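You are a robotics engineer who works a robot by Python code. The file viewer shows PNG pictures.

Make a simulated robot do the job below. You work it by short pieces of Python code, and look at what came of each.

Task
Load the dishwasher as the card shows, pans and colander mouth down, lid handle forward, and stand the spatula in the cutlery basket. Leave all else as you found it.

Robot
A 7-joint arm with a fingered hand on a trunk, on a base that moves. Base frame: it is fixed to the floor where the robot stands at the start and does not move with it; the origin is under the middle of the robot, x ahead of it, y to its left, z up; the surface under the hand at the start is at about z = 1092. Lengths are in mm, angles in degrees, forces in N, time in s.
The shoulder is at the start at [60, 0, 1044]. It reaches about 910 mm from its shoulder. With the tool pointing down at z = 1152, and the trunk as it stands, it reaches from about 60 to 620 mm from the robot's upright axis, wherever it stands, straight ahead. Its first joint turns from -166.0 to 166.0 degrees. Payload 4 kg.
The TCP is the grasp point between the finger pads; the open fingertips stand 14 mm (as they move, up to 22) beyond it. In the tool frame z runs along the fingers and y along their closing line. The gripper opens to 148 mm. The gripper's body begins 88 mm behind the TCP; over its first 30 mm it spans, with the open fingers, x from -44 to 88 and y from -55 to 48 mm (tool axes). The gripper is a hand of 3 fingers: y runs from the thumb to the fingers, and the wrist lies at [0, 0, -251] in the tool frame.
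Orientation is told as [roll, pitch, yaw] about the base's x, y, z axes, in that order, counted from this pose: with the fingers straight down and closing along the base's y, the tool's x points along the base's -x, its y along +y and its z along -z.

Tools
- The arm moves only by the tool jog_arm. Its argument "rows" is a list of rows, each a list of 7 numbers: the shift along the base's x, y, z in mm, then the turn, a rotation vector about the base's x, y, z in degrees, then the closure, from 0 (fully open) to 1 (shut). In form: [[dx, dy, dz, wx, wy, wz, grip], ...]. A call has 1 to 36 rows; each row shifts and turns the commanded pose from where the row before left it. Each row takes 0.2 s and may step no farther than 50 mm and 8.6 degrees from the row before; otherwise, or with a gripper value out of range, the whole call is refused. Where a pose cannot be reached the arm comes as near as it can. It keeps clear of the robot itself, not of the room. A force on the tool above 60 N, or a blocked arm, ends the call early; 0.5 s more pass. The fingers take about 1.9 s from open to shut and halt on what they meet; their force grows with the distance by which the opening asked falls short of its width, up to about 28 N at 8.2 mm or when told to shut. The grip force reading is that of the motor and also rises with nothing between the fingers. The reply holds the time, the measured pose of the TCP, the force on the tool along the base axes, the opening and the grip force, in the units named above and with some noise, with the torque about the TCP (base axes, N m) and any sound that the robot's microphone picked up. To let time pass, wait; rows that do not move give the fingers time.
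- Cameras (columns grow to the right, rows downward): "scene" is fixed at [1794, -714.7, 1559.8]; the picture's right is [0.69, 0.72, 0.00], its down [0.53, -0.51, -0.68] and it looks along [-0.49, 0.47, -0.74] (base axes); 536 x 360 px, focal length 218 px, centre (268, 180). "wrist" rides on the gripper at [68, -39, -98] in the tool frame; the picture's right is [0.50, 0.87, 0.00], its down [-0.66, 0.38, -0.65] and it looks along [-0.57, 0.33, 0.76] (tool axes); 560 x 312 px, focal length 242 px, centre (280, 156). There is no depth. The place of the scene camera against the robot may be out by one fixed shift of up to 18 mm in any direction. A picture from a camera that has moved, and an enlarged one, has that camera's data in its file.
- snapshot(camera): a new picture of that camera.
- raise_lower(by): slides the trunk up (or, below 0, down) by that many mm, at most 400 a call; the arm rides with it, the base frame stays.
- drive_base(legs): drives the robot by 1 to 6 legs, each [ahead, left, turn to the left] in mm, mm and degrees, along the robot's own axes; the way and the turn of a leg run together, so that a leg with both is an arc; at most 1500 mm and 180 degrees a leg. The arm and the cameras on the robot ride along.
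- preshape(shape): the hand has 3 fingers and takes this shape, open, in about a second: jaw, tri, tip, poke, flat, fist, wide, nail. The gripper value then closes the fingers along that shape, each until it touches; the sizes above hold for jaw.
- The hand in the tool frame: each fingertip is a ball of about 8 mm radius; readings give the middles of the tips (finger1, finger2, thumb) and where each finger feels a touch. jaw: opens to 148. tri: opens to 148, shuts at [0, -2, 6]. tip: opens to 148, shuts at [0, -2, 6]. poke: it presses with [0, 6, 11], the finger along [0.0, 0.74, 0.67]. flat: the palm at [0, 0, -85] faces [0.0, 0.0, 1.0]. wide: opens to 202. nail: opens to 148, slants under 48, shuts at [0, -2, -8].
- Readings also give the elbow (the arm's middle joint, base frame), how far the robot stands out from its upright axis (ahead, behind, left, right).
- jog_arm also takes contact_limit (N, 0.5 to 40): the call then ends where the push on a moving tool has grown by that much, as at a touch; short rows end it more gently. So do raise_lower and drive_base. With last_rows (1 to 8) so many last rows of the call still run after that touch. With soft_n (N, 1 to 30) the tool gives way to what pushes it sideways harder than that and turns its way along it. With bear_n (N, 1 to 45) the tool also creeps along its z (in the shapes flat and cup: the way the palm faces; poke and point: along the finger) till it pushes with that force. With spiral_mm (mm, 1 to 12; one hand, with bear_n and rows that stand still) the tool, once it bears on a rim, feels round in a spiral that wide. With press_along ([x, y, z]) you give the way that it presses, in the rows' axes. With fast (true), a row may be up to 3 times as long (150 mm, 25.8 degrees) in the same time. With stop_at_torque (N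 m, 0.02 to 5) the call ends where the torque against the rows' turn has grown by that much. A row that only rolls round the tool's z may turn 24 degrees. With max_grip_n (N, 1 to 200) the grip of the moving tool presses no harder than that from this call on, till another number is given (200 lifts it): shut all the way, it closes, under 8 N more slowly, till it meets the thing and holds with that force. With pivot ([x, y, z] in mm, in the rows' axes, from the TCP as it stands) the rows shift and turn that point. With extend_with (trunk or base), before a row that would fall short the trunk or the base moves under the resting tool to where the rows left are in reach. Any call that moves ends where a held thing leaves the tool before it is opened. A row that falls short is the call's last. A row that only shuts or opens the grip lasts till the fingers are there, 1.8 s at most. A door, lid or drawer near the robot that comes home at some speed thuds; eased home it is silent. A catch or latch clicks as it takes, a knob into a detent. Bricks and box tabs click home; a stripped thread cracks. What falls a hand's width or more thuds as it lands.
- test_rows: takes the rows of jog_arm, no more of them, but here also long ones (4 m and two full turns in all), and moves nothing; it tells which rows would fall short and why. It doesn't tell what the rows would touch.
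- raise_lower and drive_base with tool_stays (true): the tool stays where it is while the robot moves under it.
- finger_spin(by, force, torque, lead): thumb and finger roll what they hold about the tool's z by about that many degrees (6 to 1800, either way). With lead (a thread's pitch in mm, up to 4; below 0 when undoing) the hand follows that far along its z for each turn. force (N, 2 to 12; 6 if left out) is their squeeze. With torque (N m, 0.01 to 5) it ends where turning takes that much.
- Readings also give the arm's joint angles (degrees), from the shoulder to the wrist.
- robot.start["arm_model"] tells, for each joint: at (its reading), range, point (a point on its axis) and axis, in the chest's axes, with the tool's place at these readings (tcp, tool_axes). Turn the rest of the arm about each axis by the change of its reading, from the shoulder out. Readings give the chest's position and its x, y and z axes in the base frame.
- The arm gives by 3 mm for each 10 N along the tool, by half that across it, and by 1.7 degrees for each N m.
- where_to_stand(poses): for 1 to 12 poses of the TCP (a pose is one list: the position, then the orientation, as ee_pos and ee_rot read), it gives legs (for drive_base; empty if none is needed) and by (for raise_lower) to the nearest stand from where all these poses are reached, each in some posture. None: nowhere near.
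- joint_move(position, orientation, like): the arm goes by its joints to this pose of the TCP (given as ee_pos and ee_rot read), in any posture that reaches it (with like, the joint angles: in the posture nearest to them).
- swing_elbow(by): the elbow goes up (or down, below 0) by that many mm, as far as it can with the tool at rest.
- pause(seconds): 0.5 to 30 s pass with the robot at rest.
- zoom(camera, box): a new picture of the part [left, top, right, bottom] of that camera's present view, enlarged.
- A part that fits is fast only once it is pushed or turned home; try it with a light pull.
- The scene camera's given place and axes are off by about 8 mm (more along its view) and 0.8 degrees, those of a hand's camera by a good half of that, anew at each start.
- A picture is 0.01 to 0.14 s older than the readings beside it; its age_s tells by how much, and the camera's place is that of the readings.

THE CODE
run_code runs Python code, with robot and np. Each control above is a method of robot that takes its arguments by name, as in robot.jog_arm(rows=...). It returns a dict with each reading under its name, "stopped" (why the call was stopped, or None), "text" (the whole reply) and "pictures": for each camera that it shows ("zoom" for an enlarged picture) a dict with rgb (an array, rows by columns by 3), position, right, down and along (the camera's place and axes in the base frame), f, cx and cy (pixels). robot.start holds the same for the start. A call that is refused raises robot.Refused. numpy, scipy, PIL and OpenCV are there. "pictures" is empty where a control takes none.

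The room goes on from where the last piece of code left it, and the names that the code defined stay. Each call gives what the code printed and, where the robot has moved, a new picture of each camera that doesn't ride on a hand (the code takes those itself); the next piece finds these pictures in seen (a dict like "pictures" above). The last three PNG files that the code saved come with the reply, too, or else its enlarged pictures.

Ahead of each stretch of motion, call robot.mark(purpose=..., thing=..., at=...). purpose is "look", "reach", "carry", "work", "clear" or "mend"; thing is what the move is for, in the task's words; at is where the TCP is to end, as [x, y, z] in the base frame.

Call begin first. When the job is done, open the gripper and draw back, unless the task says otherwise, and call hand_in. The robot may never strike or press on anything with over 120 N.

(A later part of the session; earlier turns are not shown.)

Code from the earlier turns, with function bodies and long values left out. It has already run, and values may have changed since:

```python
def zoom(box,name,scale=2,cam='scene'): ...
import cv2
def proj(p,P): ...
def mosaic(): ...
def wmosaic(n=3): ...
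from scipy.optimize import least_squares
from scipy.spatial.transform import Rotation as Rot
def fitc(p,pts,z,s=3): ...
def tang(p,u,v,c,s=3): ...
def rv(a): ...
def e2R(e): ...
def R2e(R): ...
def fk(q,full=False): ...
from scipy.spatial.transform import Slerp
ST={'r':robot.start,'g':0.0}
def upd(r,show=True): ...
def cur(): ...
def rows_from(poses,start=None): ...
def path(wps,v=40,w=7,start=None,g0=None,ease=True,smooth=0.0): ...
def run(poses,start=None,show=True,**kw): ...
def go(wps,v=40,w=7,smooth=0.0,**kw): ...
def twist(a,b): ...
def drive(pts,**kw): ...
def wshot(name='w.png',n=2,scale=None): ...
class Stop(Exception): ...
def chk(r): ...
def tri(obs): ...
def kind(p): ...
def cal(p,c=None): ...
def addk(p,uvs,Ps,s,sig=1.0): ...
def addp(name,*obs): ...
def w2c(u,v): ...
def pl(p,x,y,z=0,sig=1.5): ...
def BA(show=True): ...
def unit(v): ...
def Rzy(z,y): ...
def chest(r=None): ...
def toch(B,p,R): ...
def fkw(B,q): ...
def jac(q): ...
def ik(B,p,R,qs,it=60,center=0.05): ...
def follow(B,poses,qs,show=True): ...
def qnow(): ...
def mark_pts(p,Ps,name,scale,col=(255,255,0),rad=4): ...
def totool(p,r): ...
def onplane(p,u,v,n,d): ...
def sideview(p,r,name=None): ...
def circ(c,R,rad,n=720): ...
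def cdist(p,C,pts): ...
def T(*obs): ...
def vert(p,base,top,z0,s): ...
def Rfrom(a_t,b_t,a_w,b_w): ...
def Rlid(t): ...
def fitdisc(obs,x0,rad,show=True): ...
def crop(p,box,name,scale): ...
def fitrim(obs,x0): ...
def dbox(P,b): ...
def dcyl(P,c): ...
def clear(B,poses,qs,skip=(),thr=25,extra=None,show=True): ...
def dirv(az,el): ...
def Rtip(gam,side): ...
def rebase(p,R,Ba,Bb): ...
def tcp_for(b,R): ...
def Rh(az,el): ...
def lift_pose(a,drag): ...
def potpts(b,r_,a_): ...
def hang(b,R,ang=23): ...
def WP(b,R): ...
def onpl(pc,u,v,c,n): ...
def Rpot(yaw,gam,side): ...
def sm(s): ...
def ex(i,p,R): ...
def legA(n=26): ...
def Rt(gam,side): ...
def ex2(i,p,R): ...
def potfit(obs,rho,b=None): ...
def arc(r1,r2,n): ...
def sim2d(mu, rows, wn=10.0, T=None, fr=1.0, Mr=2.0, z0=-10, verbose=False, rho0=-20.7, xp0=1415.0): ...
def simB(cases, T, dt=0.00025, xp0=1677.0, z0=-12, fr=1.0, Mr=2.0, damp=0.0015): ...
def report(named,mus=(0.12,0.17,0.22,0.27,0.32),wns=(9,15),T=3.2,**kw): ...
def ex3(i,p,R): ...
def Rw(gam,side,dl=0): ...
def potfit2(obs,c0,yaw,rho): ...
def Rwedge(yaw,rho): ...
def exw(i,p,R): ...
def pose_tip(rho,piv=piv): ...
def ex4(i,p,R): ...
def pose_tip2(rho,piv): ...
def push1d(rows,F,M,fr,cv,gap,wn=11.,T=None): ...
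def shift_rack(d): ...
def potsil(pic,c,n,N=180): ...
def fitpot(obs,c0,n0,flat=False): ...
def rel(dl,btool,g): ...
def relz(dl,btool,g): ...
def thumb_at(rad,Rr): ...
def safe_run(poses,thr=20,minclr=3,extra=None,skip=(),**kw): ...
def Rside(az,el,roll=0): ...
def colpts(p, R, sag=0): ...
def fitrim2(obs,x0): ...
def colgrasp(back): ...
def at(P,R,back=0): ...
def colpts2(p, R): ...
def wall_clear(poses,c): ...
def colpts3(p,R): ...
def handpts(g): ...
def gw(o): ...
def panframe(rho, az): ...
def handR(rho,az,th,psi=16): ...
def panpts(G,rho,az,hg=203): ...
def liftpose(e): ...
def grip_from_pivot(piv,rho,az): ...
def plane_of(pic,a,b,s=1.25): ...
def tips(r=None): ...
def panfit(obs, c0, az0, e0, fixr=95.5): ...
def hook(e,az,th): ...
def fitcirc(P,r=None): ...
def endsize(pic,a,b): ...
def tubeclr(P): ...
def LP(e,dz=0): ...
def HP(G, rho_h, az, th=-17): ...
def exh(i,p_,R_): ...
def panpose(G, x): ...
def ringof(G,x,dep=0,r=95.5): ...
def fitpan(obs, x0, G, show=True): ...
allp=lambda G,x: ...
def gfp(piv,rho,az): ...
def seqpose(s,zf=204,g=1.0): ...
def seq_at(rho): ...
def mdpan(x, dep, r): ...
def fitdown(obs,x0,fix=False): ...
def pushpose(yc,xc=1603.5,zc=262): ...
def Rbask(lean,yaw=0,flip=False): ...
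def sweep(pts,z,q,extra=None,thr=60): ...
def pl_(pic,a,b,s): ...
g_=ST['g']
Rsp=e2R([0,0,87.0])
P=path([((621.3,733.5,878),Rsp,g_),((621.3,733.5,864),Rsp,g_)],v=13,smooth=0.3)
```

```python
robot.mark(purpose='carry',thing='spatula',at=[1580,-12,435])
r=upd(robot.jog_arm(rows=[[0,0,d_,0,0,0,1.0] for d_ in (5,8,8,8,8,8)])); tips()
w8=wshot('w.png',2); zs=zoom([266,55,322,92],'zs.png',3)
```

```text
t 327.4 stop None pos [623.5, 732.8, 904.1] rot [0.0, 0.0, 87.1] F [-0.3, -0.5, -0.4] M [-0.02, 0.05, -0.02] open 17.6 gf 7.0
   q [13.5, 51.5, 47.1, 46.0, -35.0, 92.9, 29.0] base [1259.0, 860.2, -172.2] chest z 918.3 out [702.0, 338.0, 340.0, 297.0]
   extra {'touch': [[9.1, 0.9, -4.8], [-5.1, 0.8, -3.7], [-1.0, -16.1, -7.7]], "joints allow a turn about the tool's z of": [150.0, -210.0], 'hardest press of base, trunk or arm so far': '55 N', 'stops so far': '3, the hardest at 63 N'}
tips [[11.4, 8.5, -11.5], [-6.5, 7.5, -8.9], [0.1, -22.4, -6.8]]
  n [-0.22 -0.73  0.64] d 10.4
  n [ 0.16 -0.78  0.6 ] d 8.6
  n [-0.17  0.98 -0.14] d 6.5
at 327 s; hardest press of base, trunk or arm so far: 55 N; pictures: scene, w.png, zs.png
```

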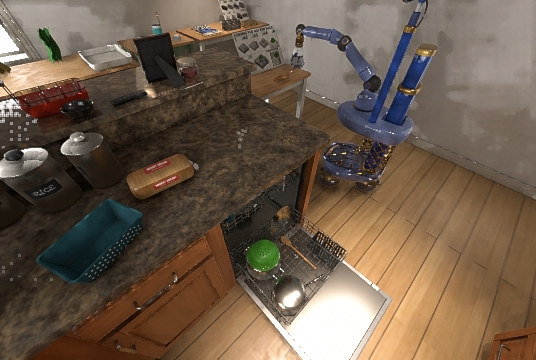

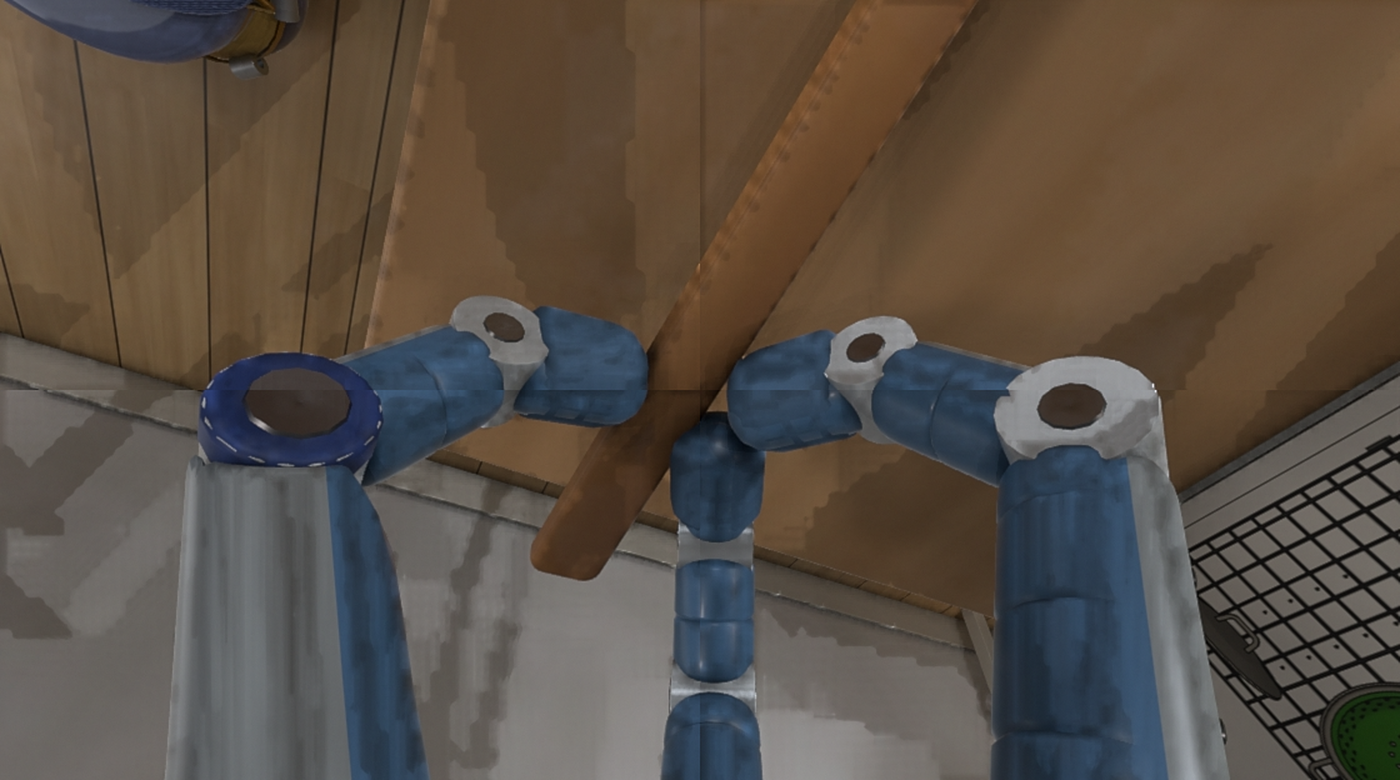

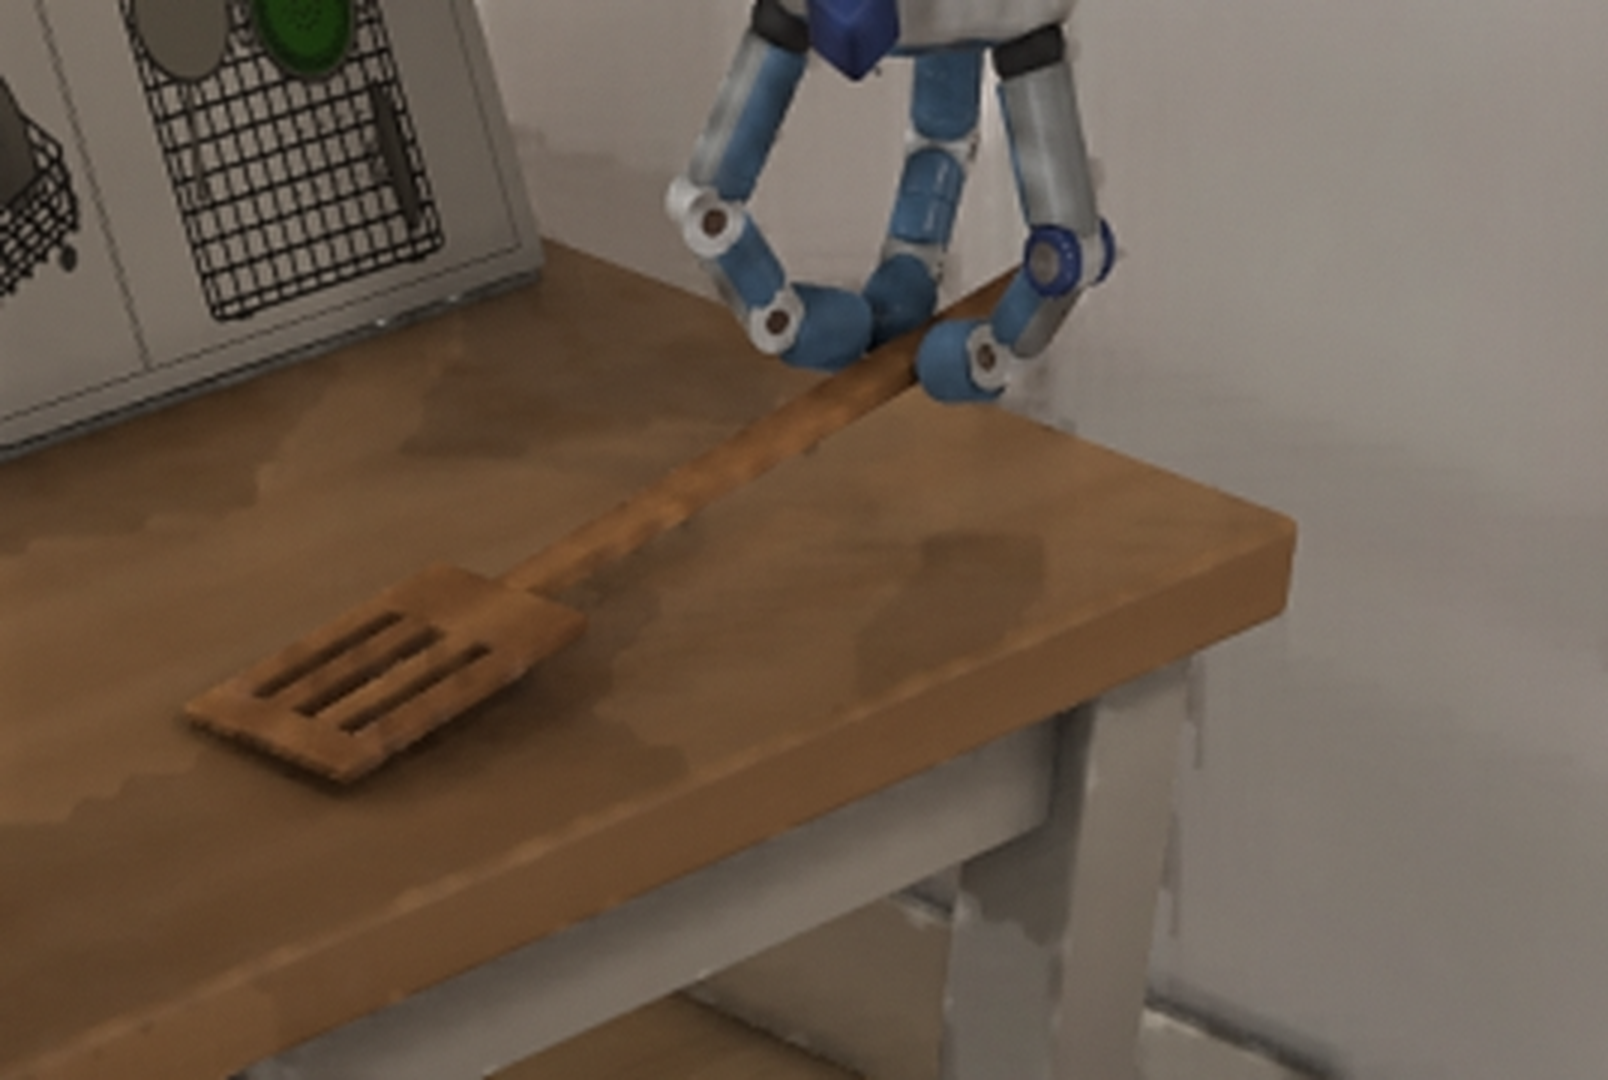

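```python
def Rs2(phi,yaw): return rv([0,0,yaw])@Rsp@rv([0,-phi,0])
print(Rs2(80,0).round(2))
Wp=[((632,738,955),Rs2(13,3),1.0),((645,750,1010),Rs2(29,8),1.0),((662,765,1065),Rs2(50,14),1.0),((680,780,1105),Rs2(70,17),1.0),((688,785,1120),Rs2(83,17),1.0)]
P=path(Wp,v=22,w=6.5,smooth=0.6)
def exs(i,p_,R_):
    a=np.radians(8); dx=R_@np.array([np.cos(a),0,np.sin(a)]); return np.array([p_+R_@[0,-7,-5]+dx*s+R_[:,1]*w_ for s,w_ in [(-62,0),(60,0),(148,32),(148,-32),(238,32),(238,-32)]])
print(robot.test_rows(rows=rows_from(P))['text'])
Q=clear(chest(),P,qnow(),thr=40,extra=exs)
print([exs(0,p_[0],p_[1])[-2:].mean(0).round() for p_ in P][::2])
```

```text
[[-0.01 -1.    0.05]
 [-0.17  0.05  0.98]
 [-0.98  0.   -0.17]]
every row is in reach
fingertips at the last pose, as now bent (base frame): [[682.0, 771.0, 1109.0], [682.0, 775.0, 1126.0], [710.0, 783.0, 1120.0]]
worst 17.7 end [-48.  40. -39.  65. -58.  95.   8.] min [-48.  38. -39.  13. -58.  95.   3.] max [ 10.  57.  43.  65. -34. 115.  27.] elbow [1048.  670. 1158.]
  n 15 close: {'table': (7, 'held', 7)}
[array([623., 500., 875.]), array([640., 516., 874.]), array([662., 546., 871.]), array([679., 586., 867.]), array([693., 634., 866.]), array([698., 688., 867.]), array([699., 745., 875.]), array([695., 786., 883.])]
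at 327 s; hardest press of base, trunk or arm so far: 55 N; pictures: scene
```

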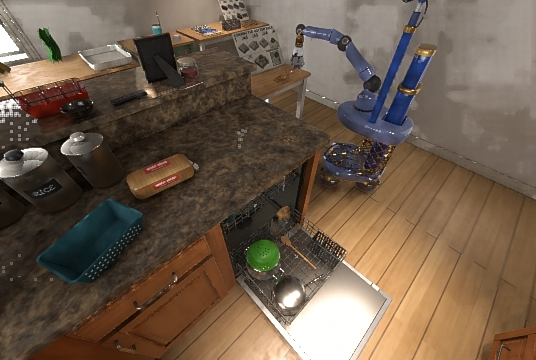

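```python
Wp=[((636,752,953),Rs2(13,3),1.0),((651,778,1008),Rs2(30,8),1.0),((666,795,1062),Rs2(51,14),1.0),((678,801,1101),Rs2(70,17),1.0),((684,801,1116),Rs2(83,17),1.0)]
P=path(Wp,v=22,w=6.5,smooth=0.6)
r=safe_run(P,thr=40,extra=exs,max_grip_n=10); tips()
w8=wshot('w.png',2); zs=zoom([262,25,342,90],'zs.png',3)
```

```text
worst 0.0 end [-45.  38. -35.  67. -61.  95.  10.] min [-45.  36. -35.  34. -61.  95.   6.] max [ 11.  50.  43.  67. -34. 109.  27.] elbow [1044.  684. 1165.]
  n 15 close: {'table': (2, 'held', 7)}
t 330.9 stop None pos [681.6, 800.4, 1115.3] rot [2.5, -83.0, 101.7] F [0.0, -0.6, 0.0] M [0.01, 0.03, 0.01] open 15.5 gf 9.9
   q [-21.7, 34.5, 5.6, 67.4, -81.8, 108.4, 15.2] base [1259.0, 860.2, -172.2] chest z 918.6 out [621.0, 338.0, 339.0, 297.0]
   extra {'touch': [None, [-0.5, 2.5, -3.8], [1.4, -15.3, -5.4]], "joints allow a turn about the tool's z of": [160.0, -180.0], 'hardest press of base, trunk or arm so far': '55 N', 'stops so far': '3, the hardest at 63 N'}
tips [[10.5, 4.5, -12.1], [-3.1, 7.7, -9.9], [-0.3, -20.1, -9.1]]
  n [ 0.31 -0.62  0.72] d 8.4
  n [0.27 0.76 0.59] d 6.3
at 331 s; hardest press of base, trunk or arm so far: 55 N; pictures: scene, w.png, zs.png
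```

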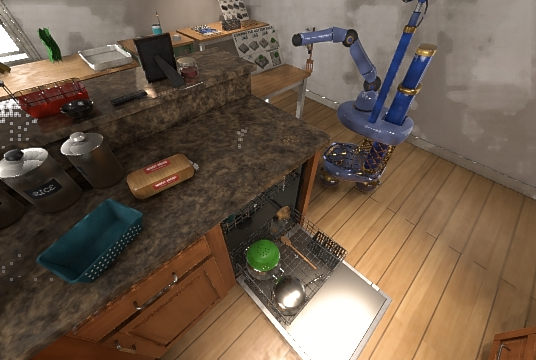

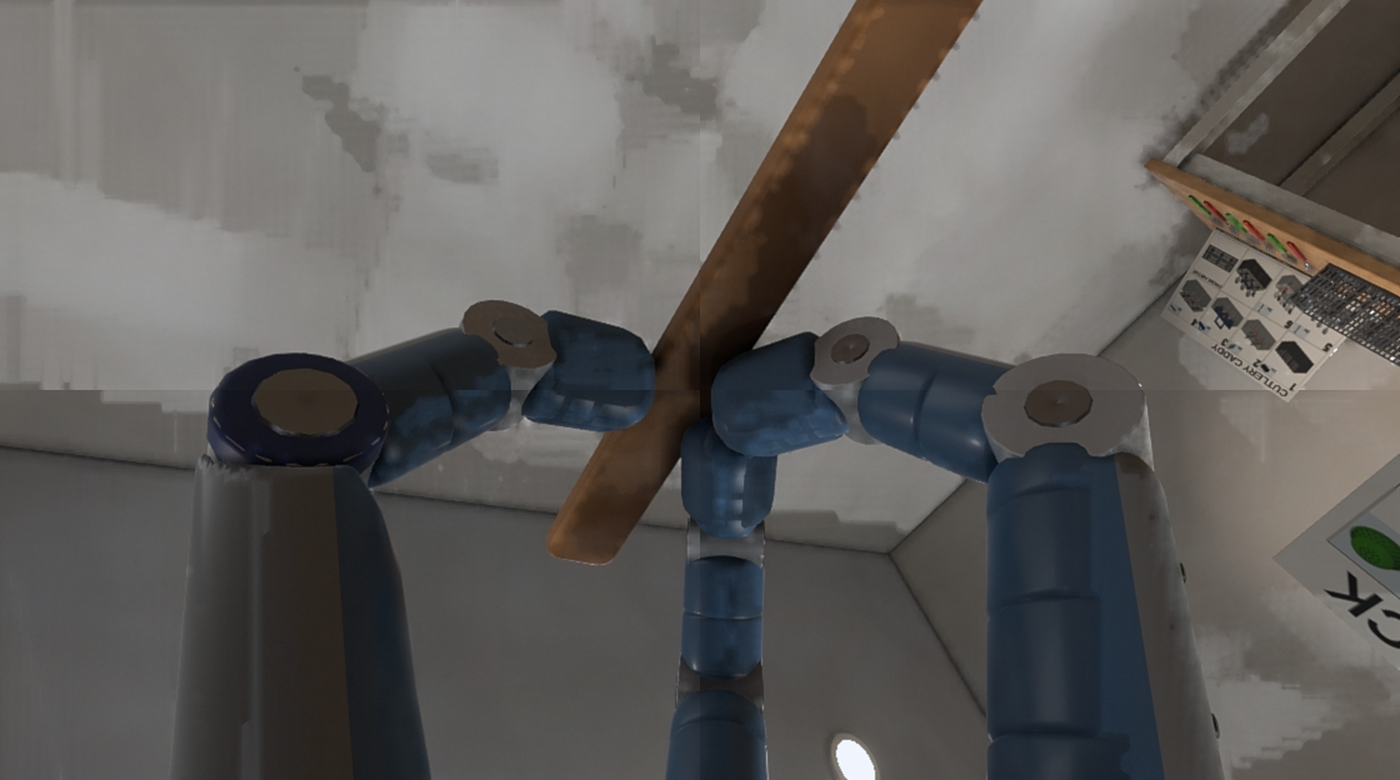

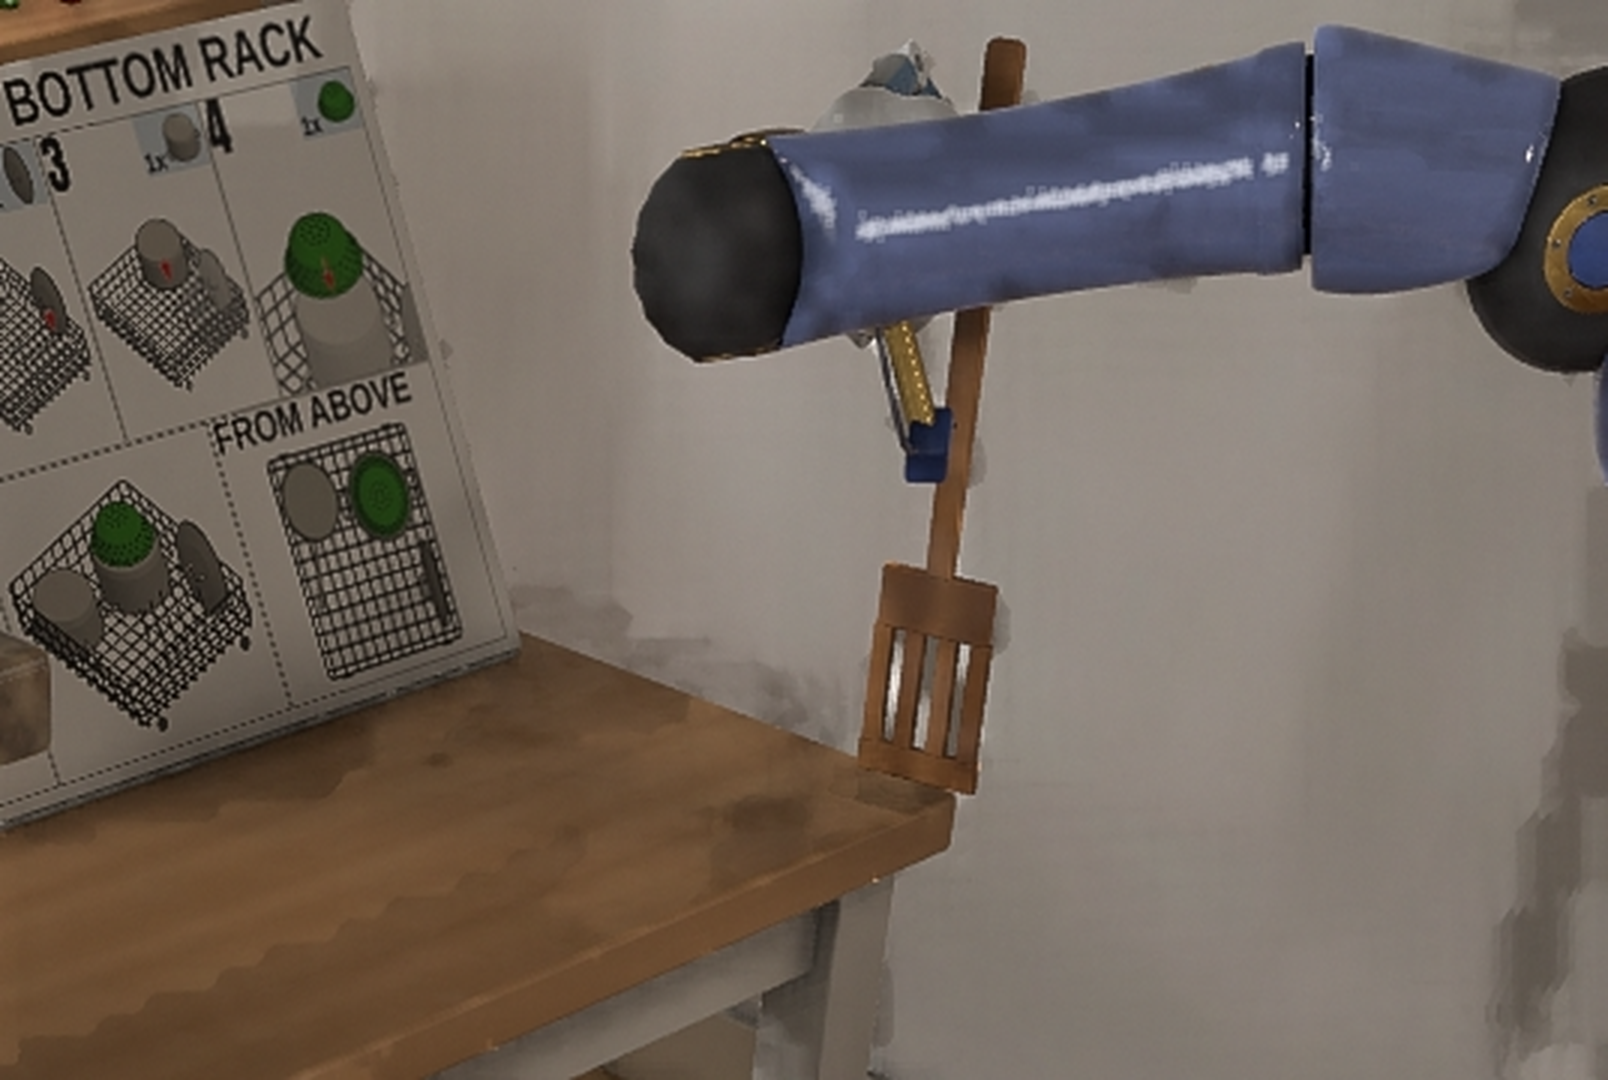

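```python
zA=zoom([200,120,320,235],'a.png',3,cam='wrist')
r=upd(robot.pause(seconds=1.5)); tips()
zB=zoom([200,120,320,235],'b.png',3,cam='wrist')
a=cv2.cvtColor(np.asarray(zA['rgb']).astype(np.uint8),cv2.COLOR_RGB2GRAY).astype(np.float32); b=cv2.cvtColor(np.asarray(zB['rgb']).astype(np.uint8),cv2.COLOR_RGB2GRAY).astype(np.float32)
print(a.shape, cv2.phaseCorrelate(a[230:312,130:260].copy(),b[230:312,130:260].copy()))
```

```text
t 332.4 stop None pos [681.6, 800.3, 1115.3] rot [2.5, -83.1, 101.7] F [0.8, -0.4, -0.5] M [0.02, -0.02, -0.03] open 15.5 gf 9.9
   q [-21.6, 34.5, 5.6, 67.3, -81.8, 108.4, 15.1] base [1259.0, 860.2, -172.2] chest z 918.6 out [621.0, 338.0, 340.0, 297.0]
   extra {'mean force': [-0.33, 0.09, -0.11], 'touch': [None, [-1.2, 2.8, -4.1], [0.7, -16.2, -5.2]], 'hardest press of base, trunk or arm so far': '55 N', 'stops so far': '3, the hardest at 63 N'}
tips [[10.5, 4.5, -12.1], [-3.1, 7.7, -9.9], [-0.3, -20.1, -9.1]]
  n [ 0.24 -0.63  0.74] d 7.8
  n [0.18 0.7  0.7 ] d 5.6
(312, 560) ((0.46783860038596004, -0.03531285396280026), 0.9457183235074267)
at 332 s; hardest press of base, trunk or arm so far: 55 N; pictures: scene, a.png, b.png
```

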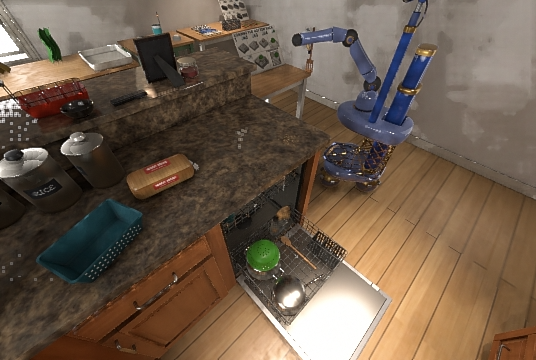

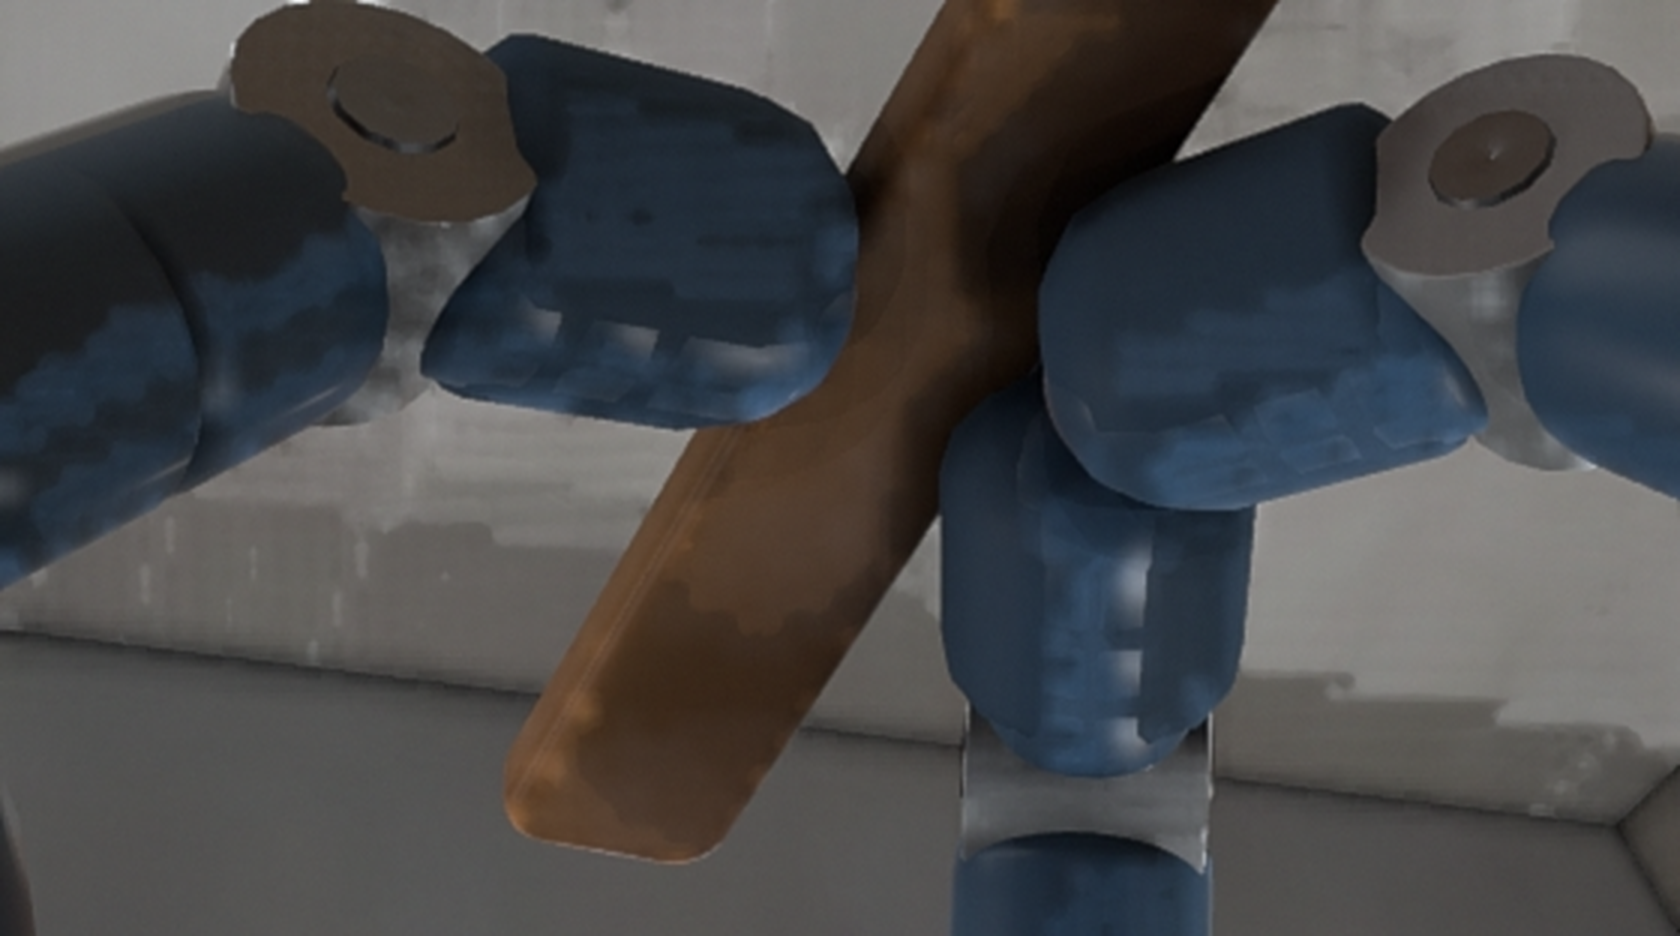

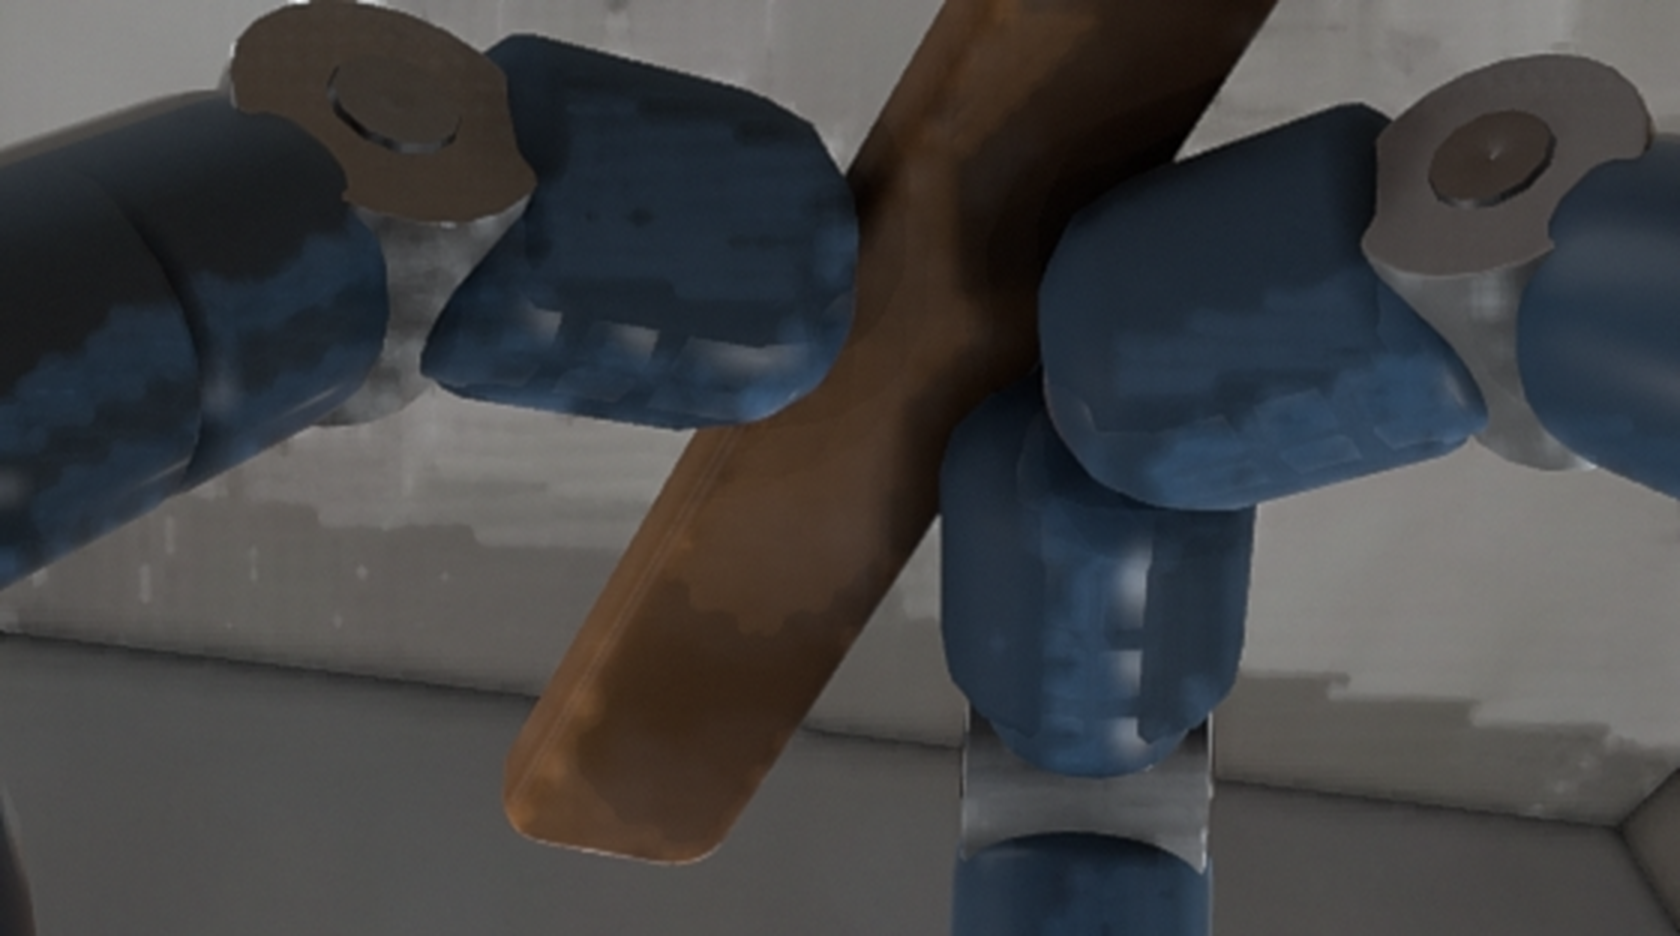

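```python
p,R=cur(); GS=np.array([0,-6.5,-3.])
def sppts(G,Rs_,L=238,w=32.5):  # Rs_: columns: along (to blade), width, normal
    return np.array([G+Rs_[:,0]*a+Rs_[:,1]*b for a,b in [(L-90,w),(L-90,-w),(L,-w),(L,w),(L-300,0)]])
def fitsp(pic,uv,s=3,sig=(3,3,8),idx=None,x0=None):
    p,R=cur(); c=cal(pic); uv=np.array(uv,float); idx=idx or list(range(len(uv))); x0=np.array([0,-7,0,238.]) if x0 is None else x0
    def res(y):
        x=x0+y[:4]-100; Rs_=R@rv(x[:3]); G=p+R@GS+y[4:]-100
        return np.r_[((proj(c,sppts(G,Rs_,x[3]))*s)[idx]-uv).ravel()/2.5,(y[4:]-100)/4,(y[3]-100)/5,(y[:3]-100)/8]
    o=least_squares(res,np.full(7,100.),diff_step=1e-3); x=x0+o.x[:4]-100; G=p+R@GS+o.x[4:]-100
    print('rel rot,L',x.round(1),'dG',(o.x[4:]-100).round(1),'rms',np.sqrt(np.mean(o.fun**2)).round(2)); return x,sppts(G,R@rv(x[:3]),x[3])
xS,PS_=fitsp(zs,[(884,563),(998,588),(975,795),(860,765),(1006,38)]); print(PS_.round(1), (R@rv(xS[:3])).round(3))
def Rins(az,tilt=7): return Rzy(dirv(az,0)*np.cos(np.radians(tilt))+np.array([0,0,-np.sin(np.radians(tilt))]),dirv(az+90,0))
print(Rins(104).round(2),R.round(2))
Bn=chest()
for Bb,az in (([1700,368,-95,918],148),([1830,470,-115,918],218),([1800,500,-120,918],215)):
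    Bb=np.array(Bb,float); Rd=rv([0,0,Bn[2]-Bb[2]])
    def back(pt): return np.r_[Bn[:2],0]+Rd@(np.array(pt,float)-np.r_[Bb[:2],0])
    pc_=back([1609,-12,760]); Rc_=Rd@Rins(az)
    P=path([(p+[60,0,5],Slerp([0,1],Rot.from_matrix([R,Rc_]))(0.15).as_matrix(),1.0),(pc_*[1,1,0]+[0,0,1030],Slerp([0,1],Rot.from_matrix([R,Rc_]))(0.6).as_matrix(),1.0),(pc_,Rc_,1.0),(back([1609,-12,435]),Rc_,1.0)],v=40,w=7,smooth=1)
    print(Bb,az,pc_.round(),robot.test_rows(rows=rows_from(P))['text'][:230]); Q=follow(Bn,P,qnow())
```

```text
rel rot,L [  8.4  -6.   -1.6 241.5] dG [ 1.5  1.6 -2.2] rms 0.58
[[ 663.   795.9  960.9]
 [ 727.6  802.6  963. ]
 [ 730.6  801.8  873.1]
 [ 666.   795.1  870.9]
 [ 688.1  801.2 1171.8]] [[ 0.034 -0.994 -0.102]
 [-0.009 -0.103  0.995]
 [-0.999 -0.033 -0.013]]
[[ 0.03 -0.97 -0.24]
 [-0.12 -0.24  0.96]
 [-0.99  0.   -0.12]] [[ 0.02 -0.97 -0.24]
 [-0.12 -0.24  0.96]
 [-0.99  0.01 -0.12]]
[1700.  368.  -95.  918.] 148 [870. 867. 760.] every row is in reach
fingertips at the last pose, as now bent (base frame): [[863.0, 856.0, 427.0], [861.0, 861.0, 439.0], [888.0, 852.0, 436.0]]
worst 13.2 end [-30. 118. -25.  34. -16.  99.  63.] min [-53.  23. -39.  34. -77.  84.  16.] max [-27. 118.  -2. 109. -14. 110.  63.] elbow [970. 693. 731.]
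[1830.  470. -115.  918.] 218 [736. 787. 760.] every row is in reach
fingertips at the last pose, as now bent (base frame): [[748.0, 778.0, 427.0], [744.0, 777.0, 439.0], [752.0, 803.0, 436.0]]
worst 0.0 end [ -51.  111.  -20.   87. -103.   67.  112.] min [ -51.   11.  -20.   76. -125.   67.   18.] max [-26. 111.   0. 139. -77. 105. 116.] elbow [1036.  600.  767.]
[1800.  500. -120.  918.] 215 [739. 699. 760.] every row is in reach
fingertips at the last pose, as now bent (base frame): [[752.0, 691.0, 426.0], [747.0, 689.0, 439.0], [755.0, 716.0, 436.0]]
worst 0.0 end [-61. 110. -21.  79. -92.  63. 101.] min [ -61.   18.  -21.   76. -112.   63.   18.] max [-26. 110.   0. 130. -77. 105. 107.] elbow [1078.  575.  771.]
at 332 s; hardest press of base, trunk or arm so far: 55 N; pictures: scene
```

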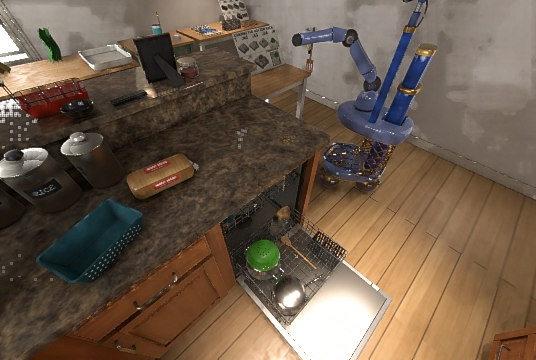

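```python
relS=rv(xS[:3]); LS=xS[3]
def exS(p_,R_): return sppts(p_+R_@GS,R_@relS,LS)
legs_=[(1730,730,-127),(1750,385,-103)]
sweep(legs_,918,qnow(),extra=exS,thr=120)
Bb=np.array([1750,385,-103,918.]); p1,R1,_=fkw(Bb,qnow()); print(p1.round(),R2e(R1))
Rh_=Rins(160); 
P=path([((1609,-90,900),Rins(165),1.0),((1605,-15,640),Rh_,1.0),((1605,-12,440),Rh_,1.0)],v=40,smooth=1,start=(p1,R1))
Q=clear(Bb,P,qnow(),thr=60)
```

```text
{'table': (15, 'held'), 'counter': (23, 'held'), 'post': (62, 'held'), 'tubtop': (99, 'held')} base centre to bin 343 end [1750.  385. -103.] tcp [1602. -178. 1115.]
[1602. -178. 1115.] [  2.73389813 -83.07588355 170.65473056]
worst 0.0 end [-41. 113. -24.  52. -27.  83.  65.] min [-50.  34. -31.  52. -77.  73.  18.] max [-26. 113.  -1. 100. -27. 106.  65.] elbow [1862.   57.  756.]
  n 19 close: {'rackF': (41, 'cam', 18), 'basket': (40, 'cam', 18), 'rackR': (56, 'cam', 18)}
at 332 s; hardest press of base, trunk or arm so far: 55 N; pictures: none, as the robot has not moved
```

```python
for legs_ in ([(1760,740,-120),(1760,385,-100)],[(1740,740,-115),(1755,385,-100)],[(1780,700,-118),(1765,385,-101)]):
    sweep(legs_,918,qnow(),extra=exS,thr=120)
```

```text
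{'table': (15, 'held'), 'counter': (94, 'held'), 'post': (110, 'held')} base centre to bin 342 end [1760.  385. -100.] tcp [1641. -185. 1115.]
{'table': (15, 'held'), 'endhandle': (117, 'held'), 'counter': (80, 'held'), 'post': (90, 'held')} base centre to bin 339 end [1755.  385. -100.] tcp [1636. -185. 1115.]
{'table': (15, 'held'), 'counter': (60, 'held'), 'post': (71, 'held'), 'endhandle': (110, 'held')} base centre to bin 336 end [1765.  385. -101.] tcp [1636. -182. 1115.]
at 332 s; hardest press of base, trunk or arm so far: 55 N; pictures: none, as the robot has not moved
```

```python
robot.mark(purpose='carry',thing='spatula',at=[1605,-12,440])
r=drive([(1760,740,-120),(1760,385,-100)]); tips()
w8=wshot('w.png',2); zs=zoom([290,100,400,210],'zs.png',3)
```

```text
t 339.2 stop None pos [1637.9, -191.1, 1117.0] rot [2.5, -83.0, 173.9] F [-0.9, 0.2, -0.2] M [0.06, 0.02, -0.01] open 15.4 gf 10.4
   q [-21.7, 34.4, 5.6, 67.4, -81.8, 108.5, 15.2] base [1757.4, 380.8, -100.2] chest z 918.5 out [620.0, 349.0, 340.0, 305.0]
   extra {'touch': [None, [-1.1, 2.8, -3.9], [0.2, -15.9, -3.5]], 'hardest press of base, trunk or arm so far': '55 N', 'stops so far': '3, the hardest at 63 N'}
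tips [[10.5, 4.5, -12.1], [-3.1, 7.7, -9.9], [-0.3, -20.1, -9.1]]
  n [ 0.25 -0.61  0.75] d 8.0
  n [0.07 0.6  0.8 ] d 7.0
at 339 s; hardest press of base, trunk or arm so far: 55 N; pictures: scene, w.png, zs.png
```

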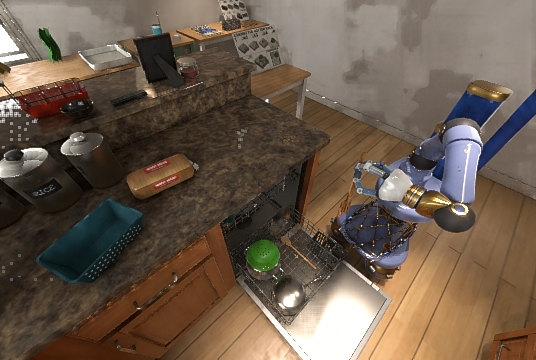

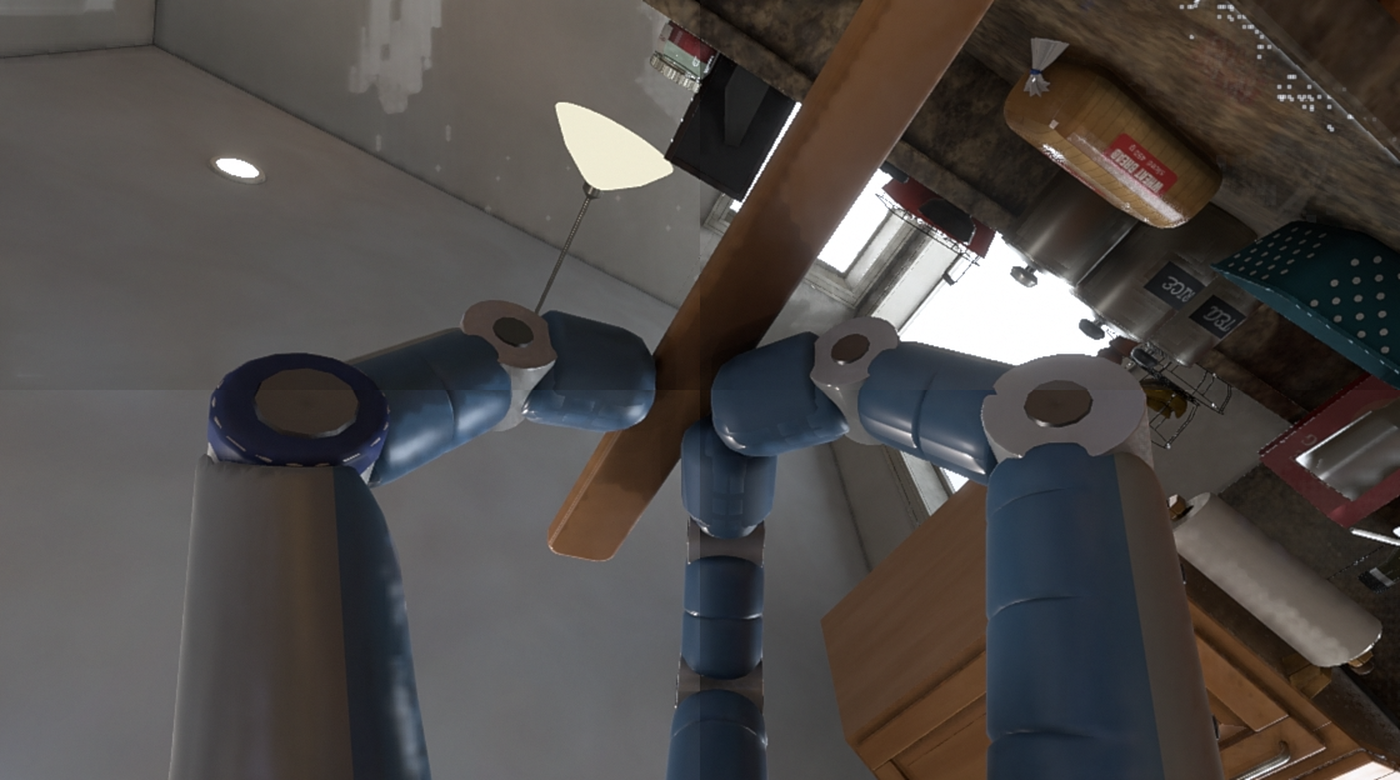

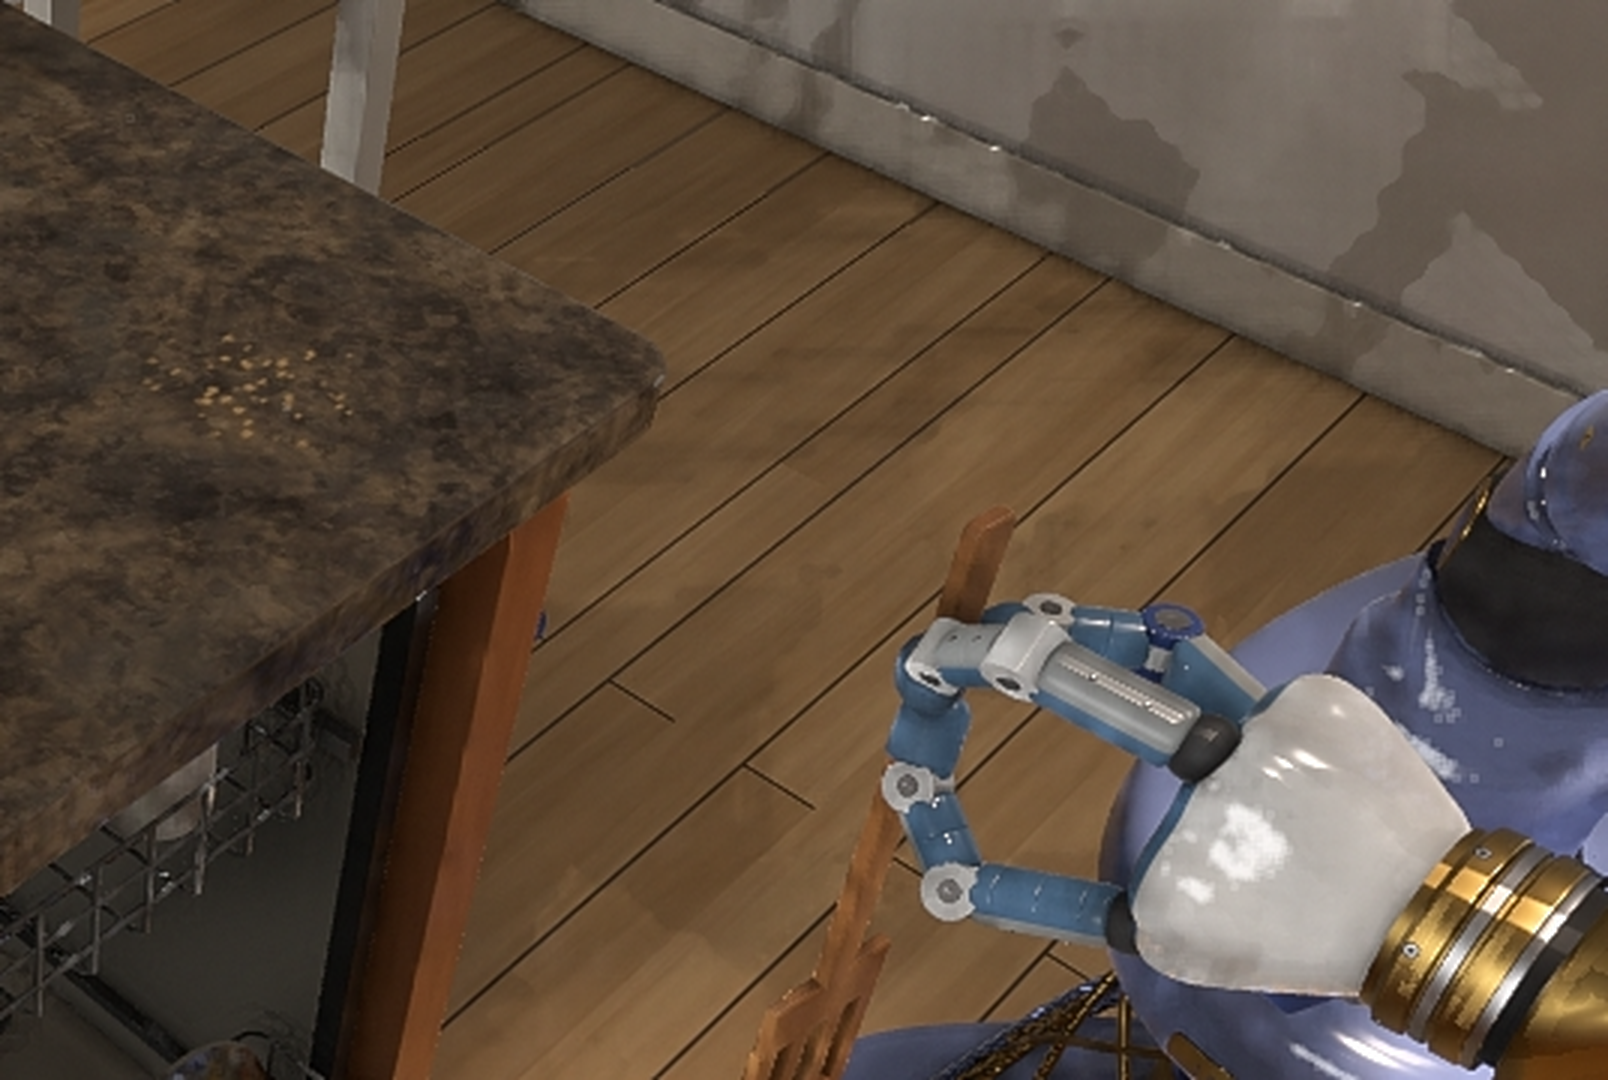

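```python
CB=np.array([1609.5,-12.5,0]); relS=rv([8.4,-4.5,-1.6])
def tcp_tip(tip,R_): return np.array(tip,float)-R_@GS-(R_@relS)[:,0]*LS
Rh_=Rins(160,6)
ph_=tcp_tip(CB+[0,0,352],Rh_); print(ph_.round())
P=path([((1618,-95,900),Rins(167,6.5),1.0),(ph_+[0,-6,80],Rh_,1.0),(ph_,Rh_,1.0)],v=38,smooth=1.0)
print(robot.test_rows(rows=rows_from(P+[(ph_-[0,0,150],Rh_,1.0)]))['text'])
r=safe_run(P,thr=40,extra=lambda i,p_,R_: exS(p_,R_)); tips()
w8=wshot('w.png',2); zs=zoom([296,205,356,275],'zs.png',3)
```

```text
[1595.  -23.  593.]
every row is in reach
fingertips at the last pose, as now bent (base frame): [[1606.0, -32.0, 433.0], [1602.0, -33.0, 446.0], [1611.0, -7.0, 443.0]]
worst 0.0 end [-44.  88. -29.  87. -30.  72.  63.] min [-48.  33. -33.  71. -77.  72.  18.] max [-26.  88.  -1. 102. -30. 106.  63.] elbow [1923.   30.  899.]
  n 16 close: {'rackR': (37, 'held', 15), 'basket': (26, 'held', 15)}
t 342.9 stop None pos [1594.7, -20.4, 592.3] rot [2.1, -84.0, 157.9] F [0.4, -0.1, -0.1] M [-0.01, 0.0, 0.03] open 15.2 gf 9.9
   q [-20.2, 81.8, 0.9, 87.6, -59.3, 90.2, 81.6] base [1757.4, 381.1, -100.2] chest z 917.8 out [514.0, 349.0, 339.0, 304.0]
   extra {'touch': [None, [-0.2, 3.5, -4.3], [0.7, -14.0, -4.4]], "joints allow a turn about the tool's z of": [150.0, -260.0], 'hardest press of base, trunk or arm so far': '55 N', 'stops so far': '3, the hardest at 63 N'}
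tips [[10.5, 4.5, -12.1], [-3.1, 7.7, -9.9], [-0.3, -20.1, -9.1]]
  n [ 0.38 -0.55  0.74] d 7.6
  n [0.13 0.79 0.61] d 7.8
at 343 s; hardest press of base, trunk or arm so far: 55 N; pictures: scene, w.png, zs.png
```

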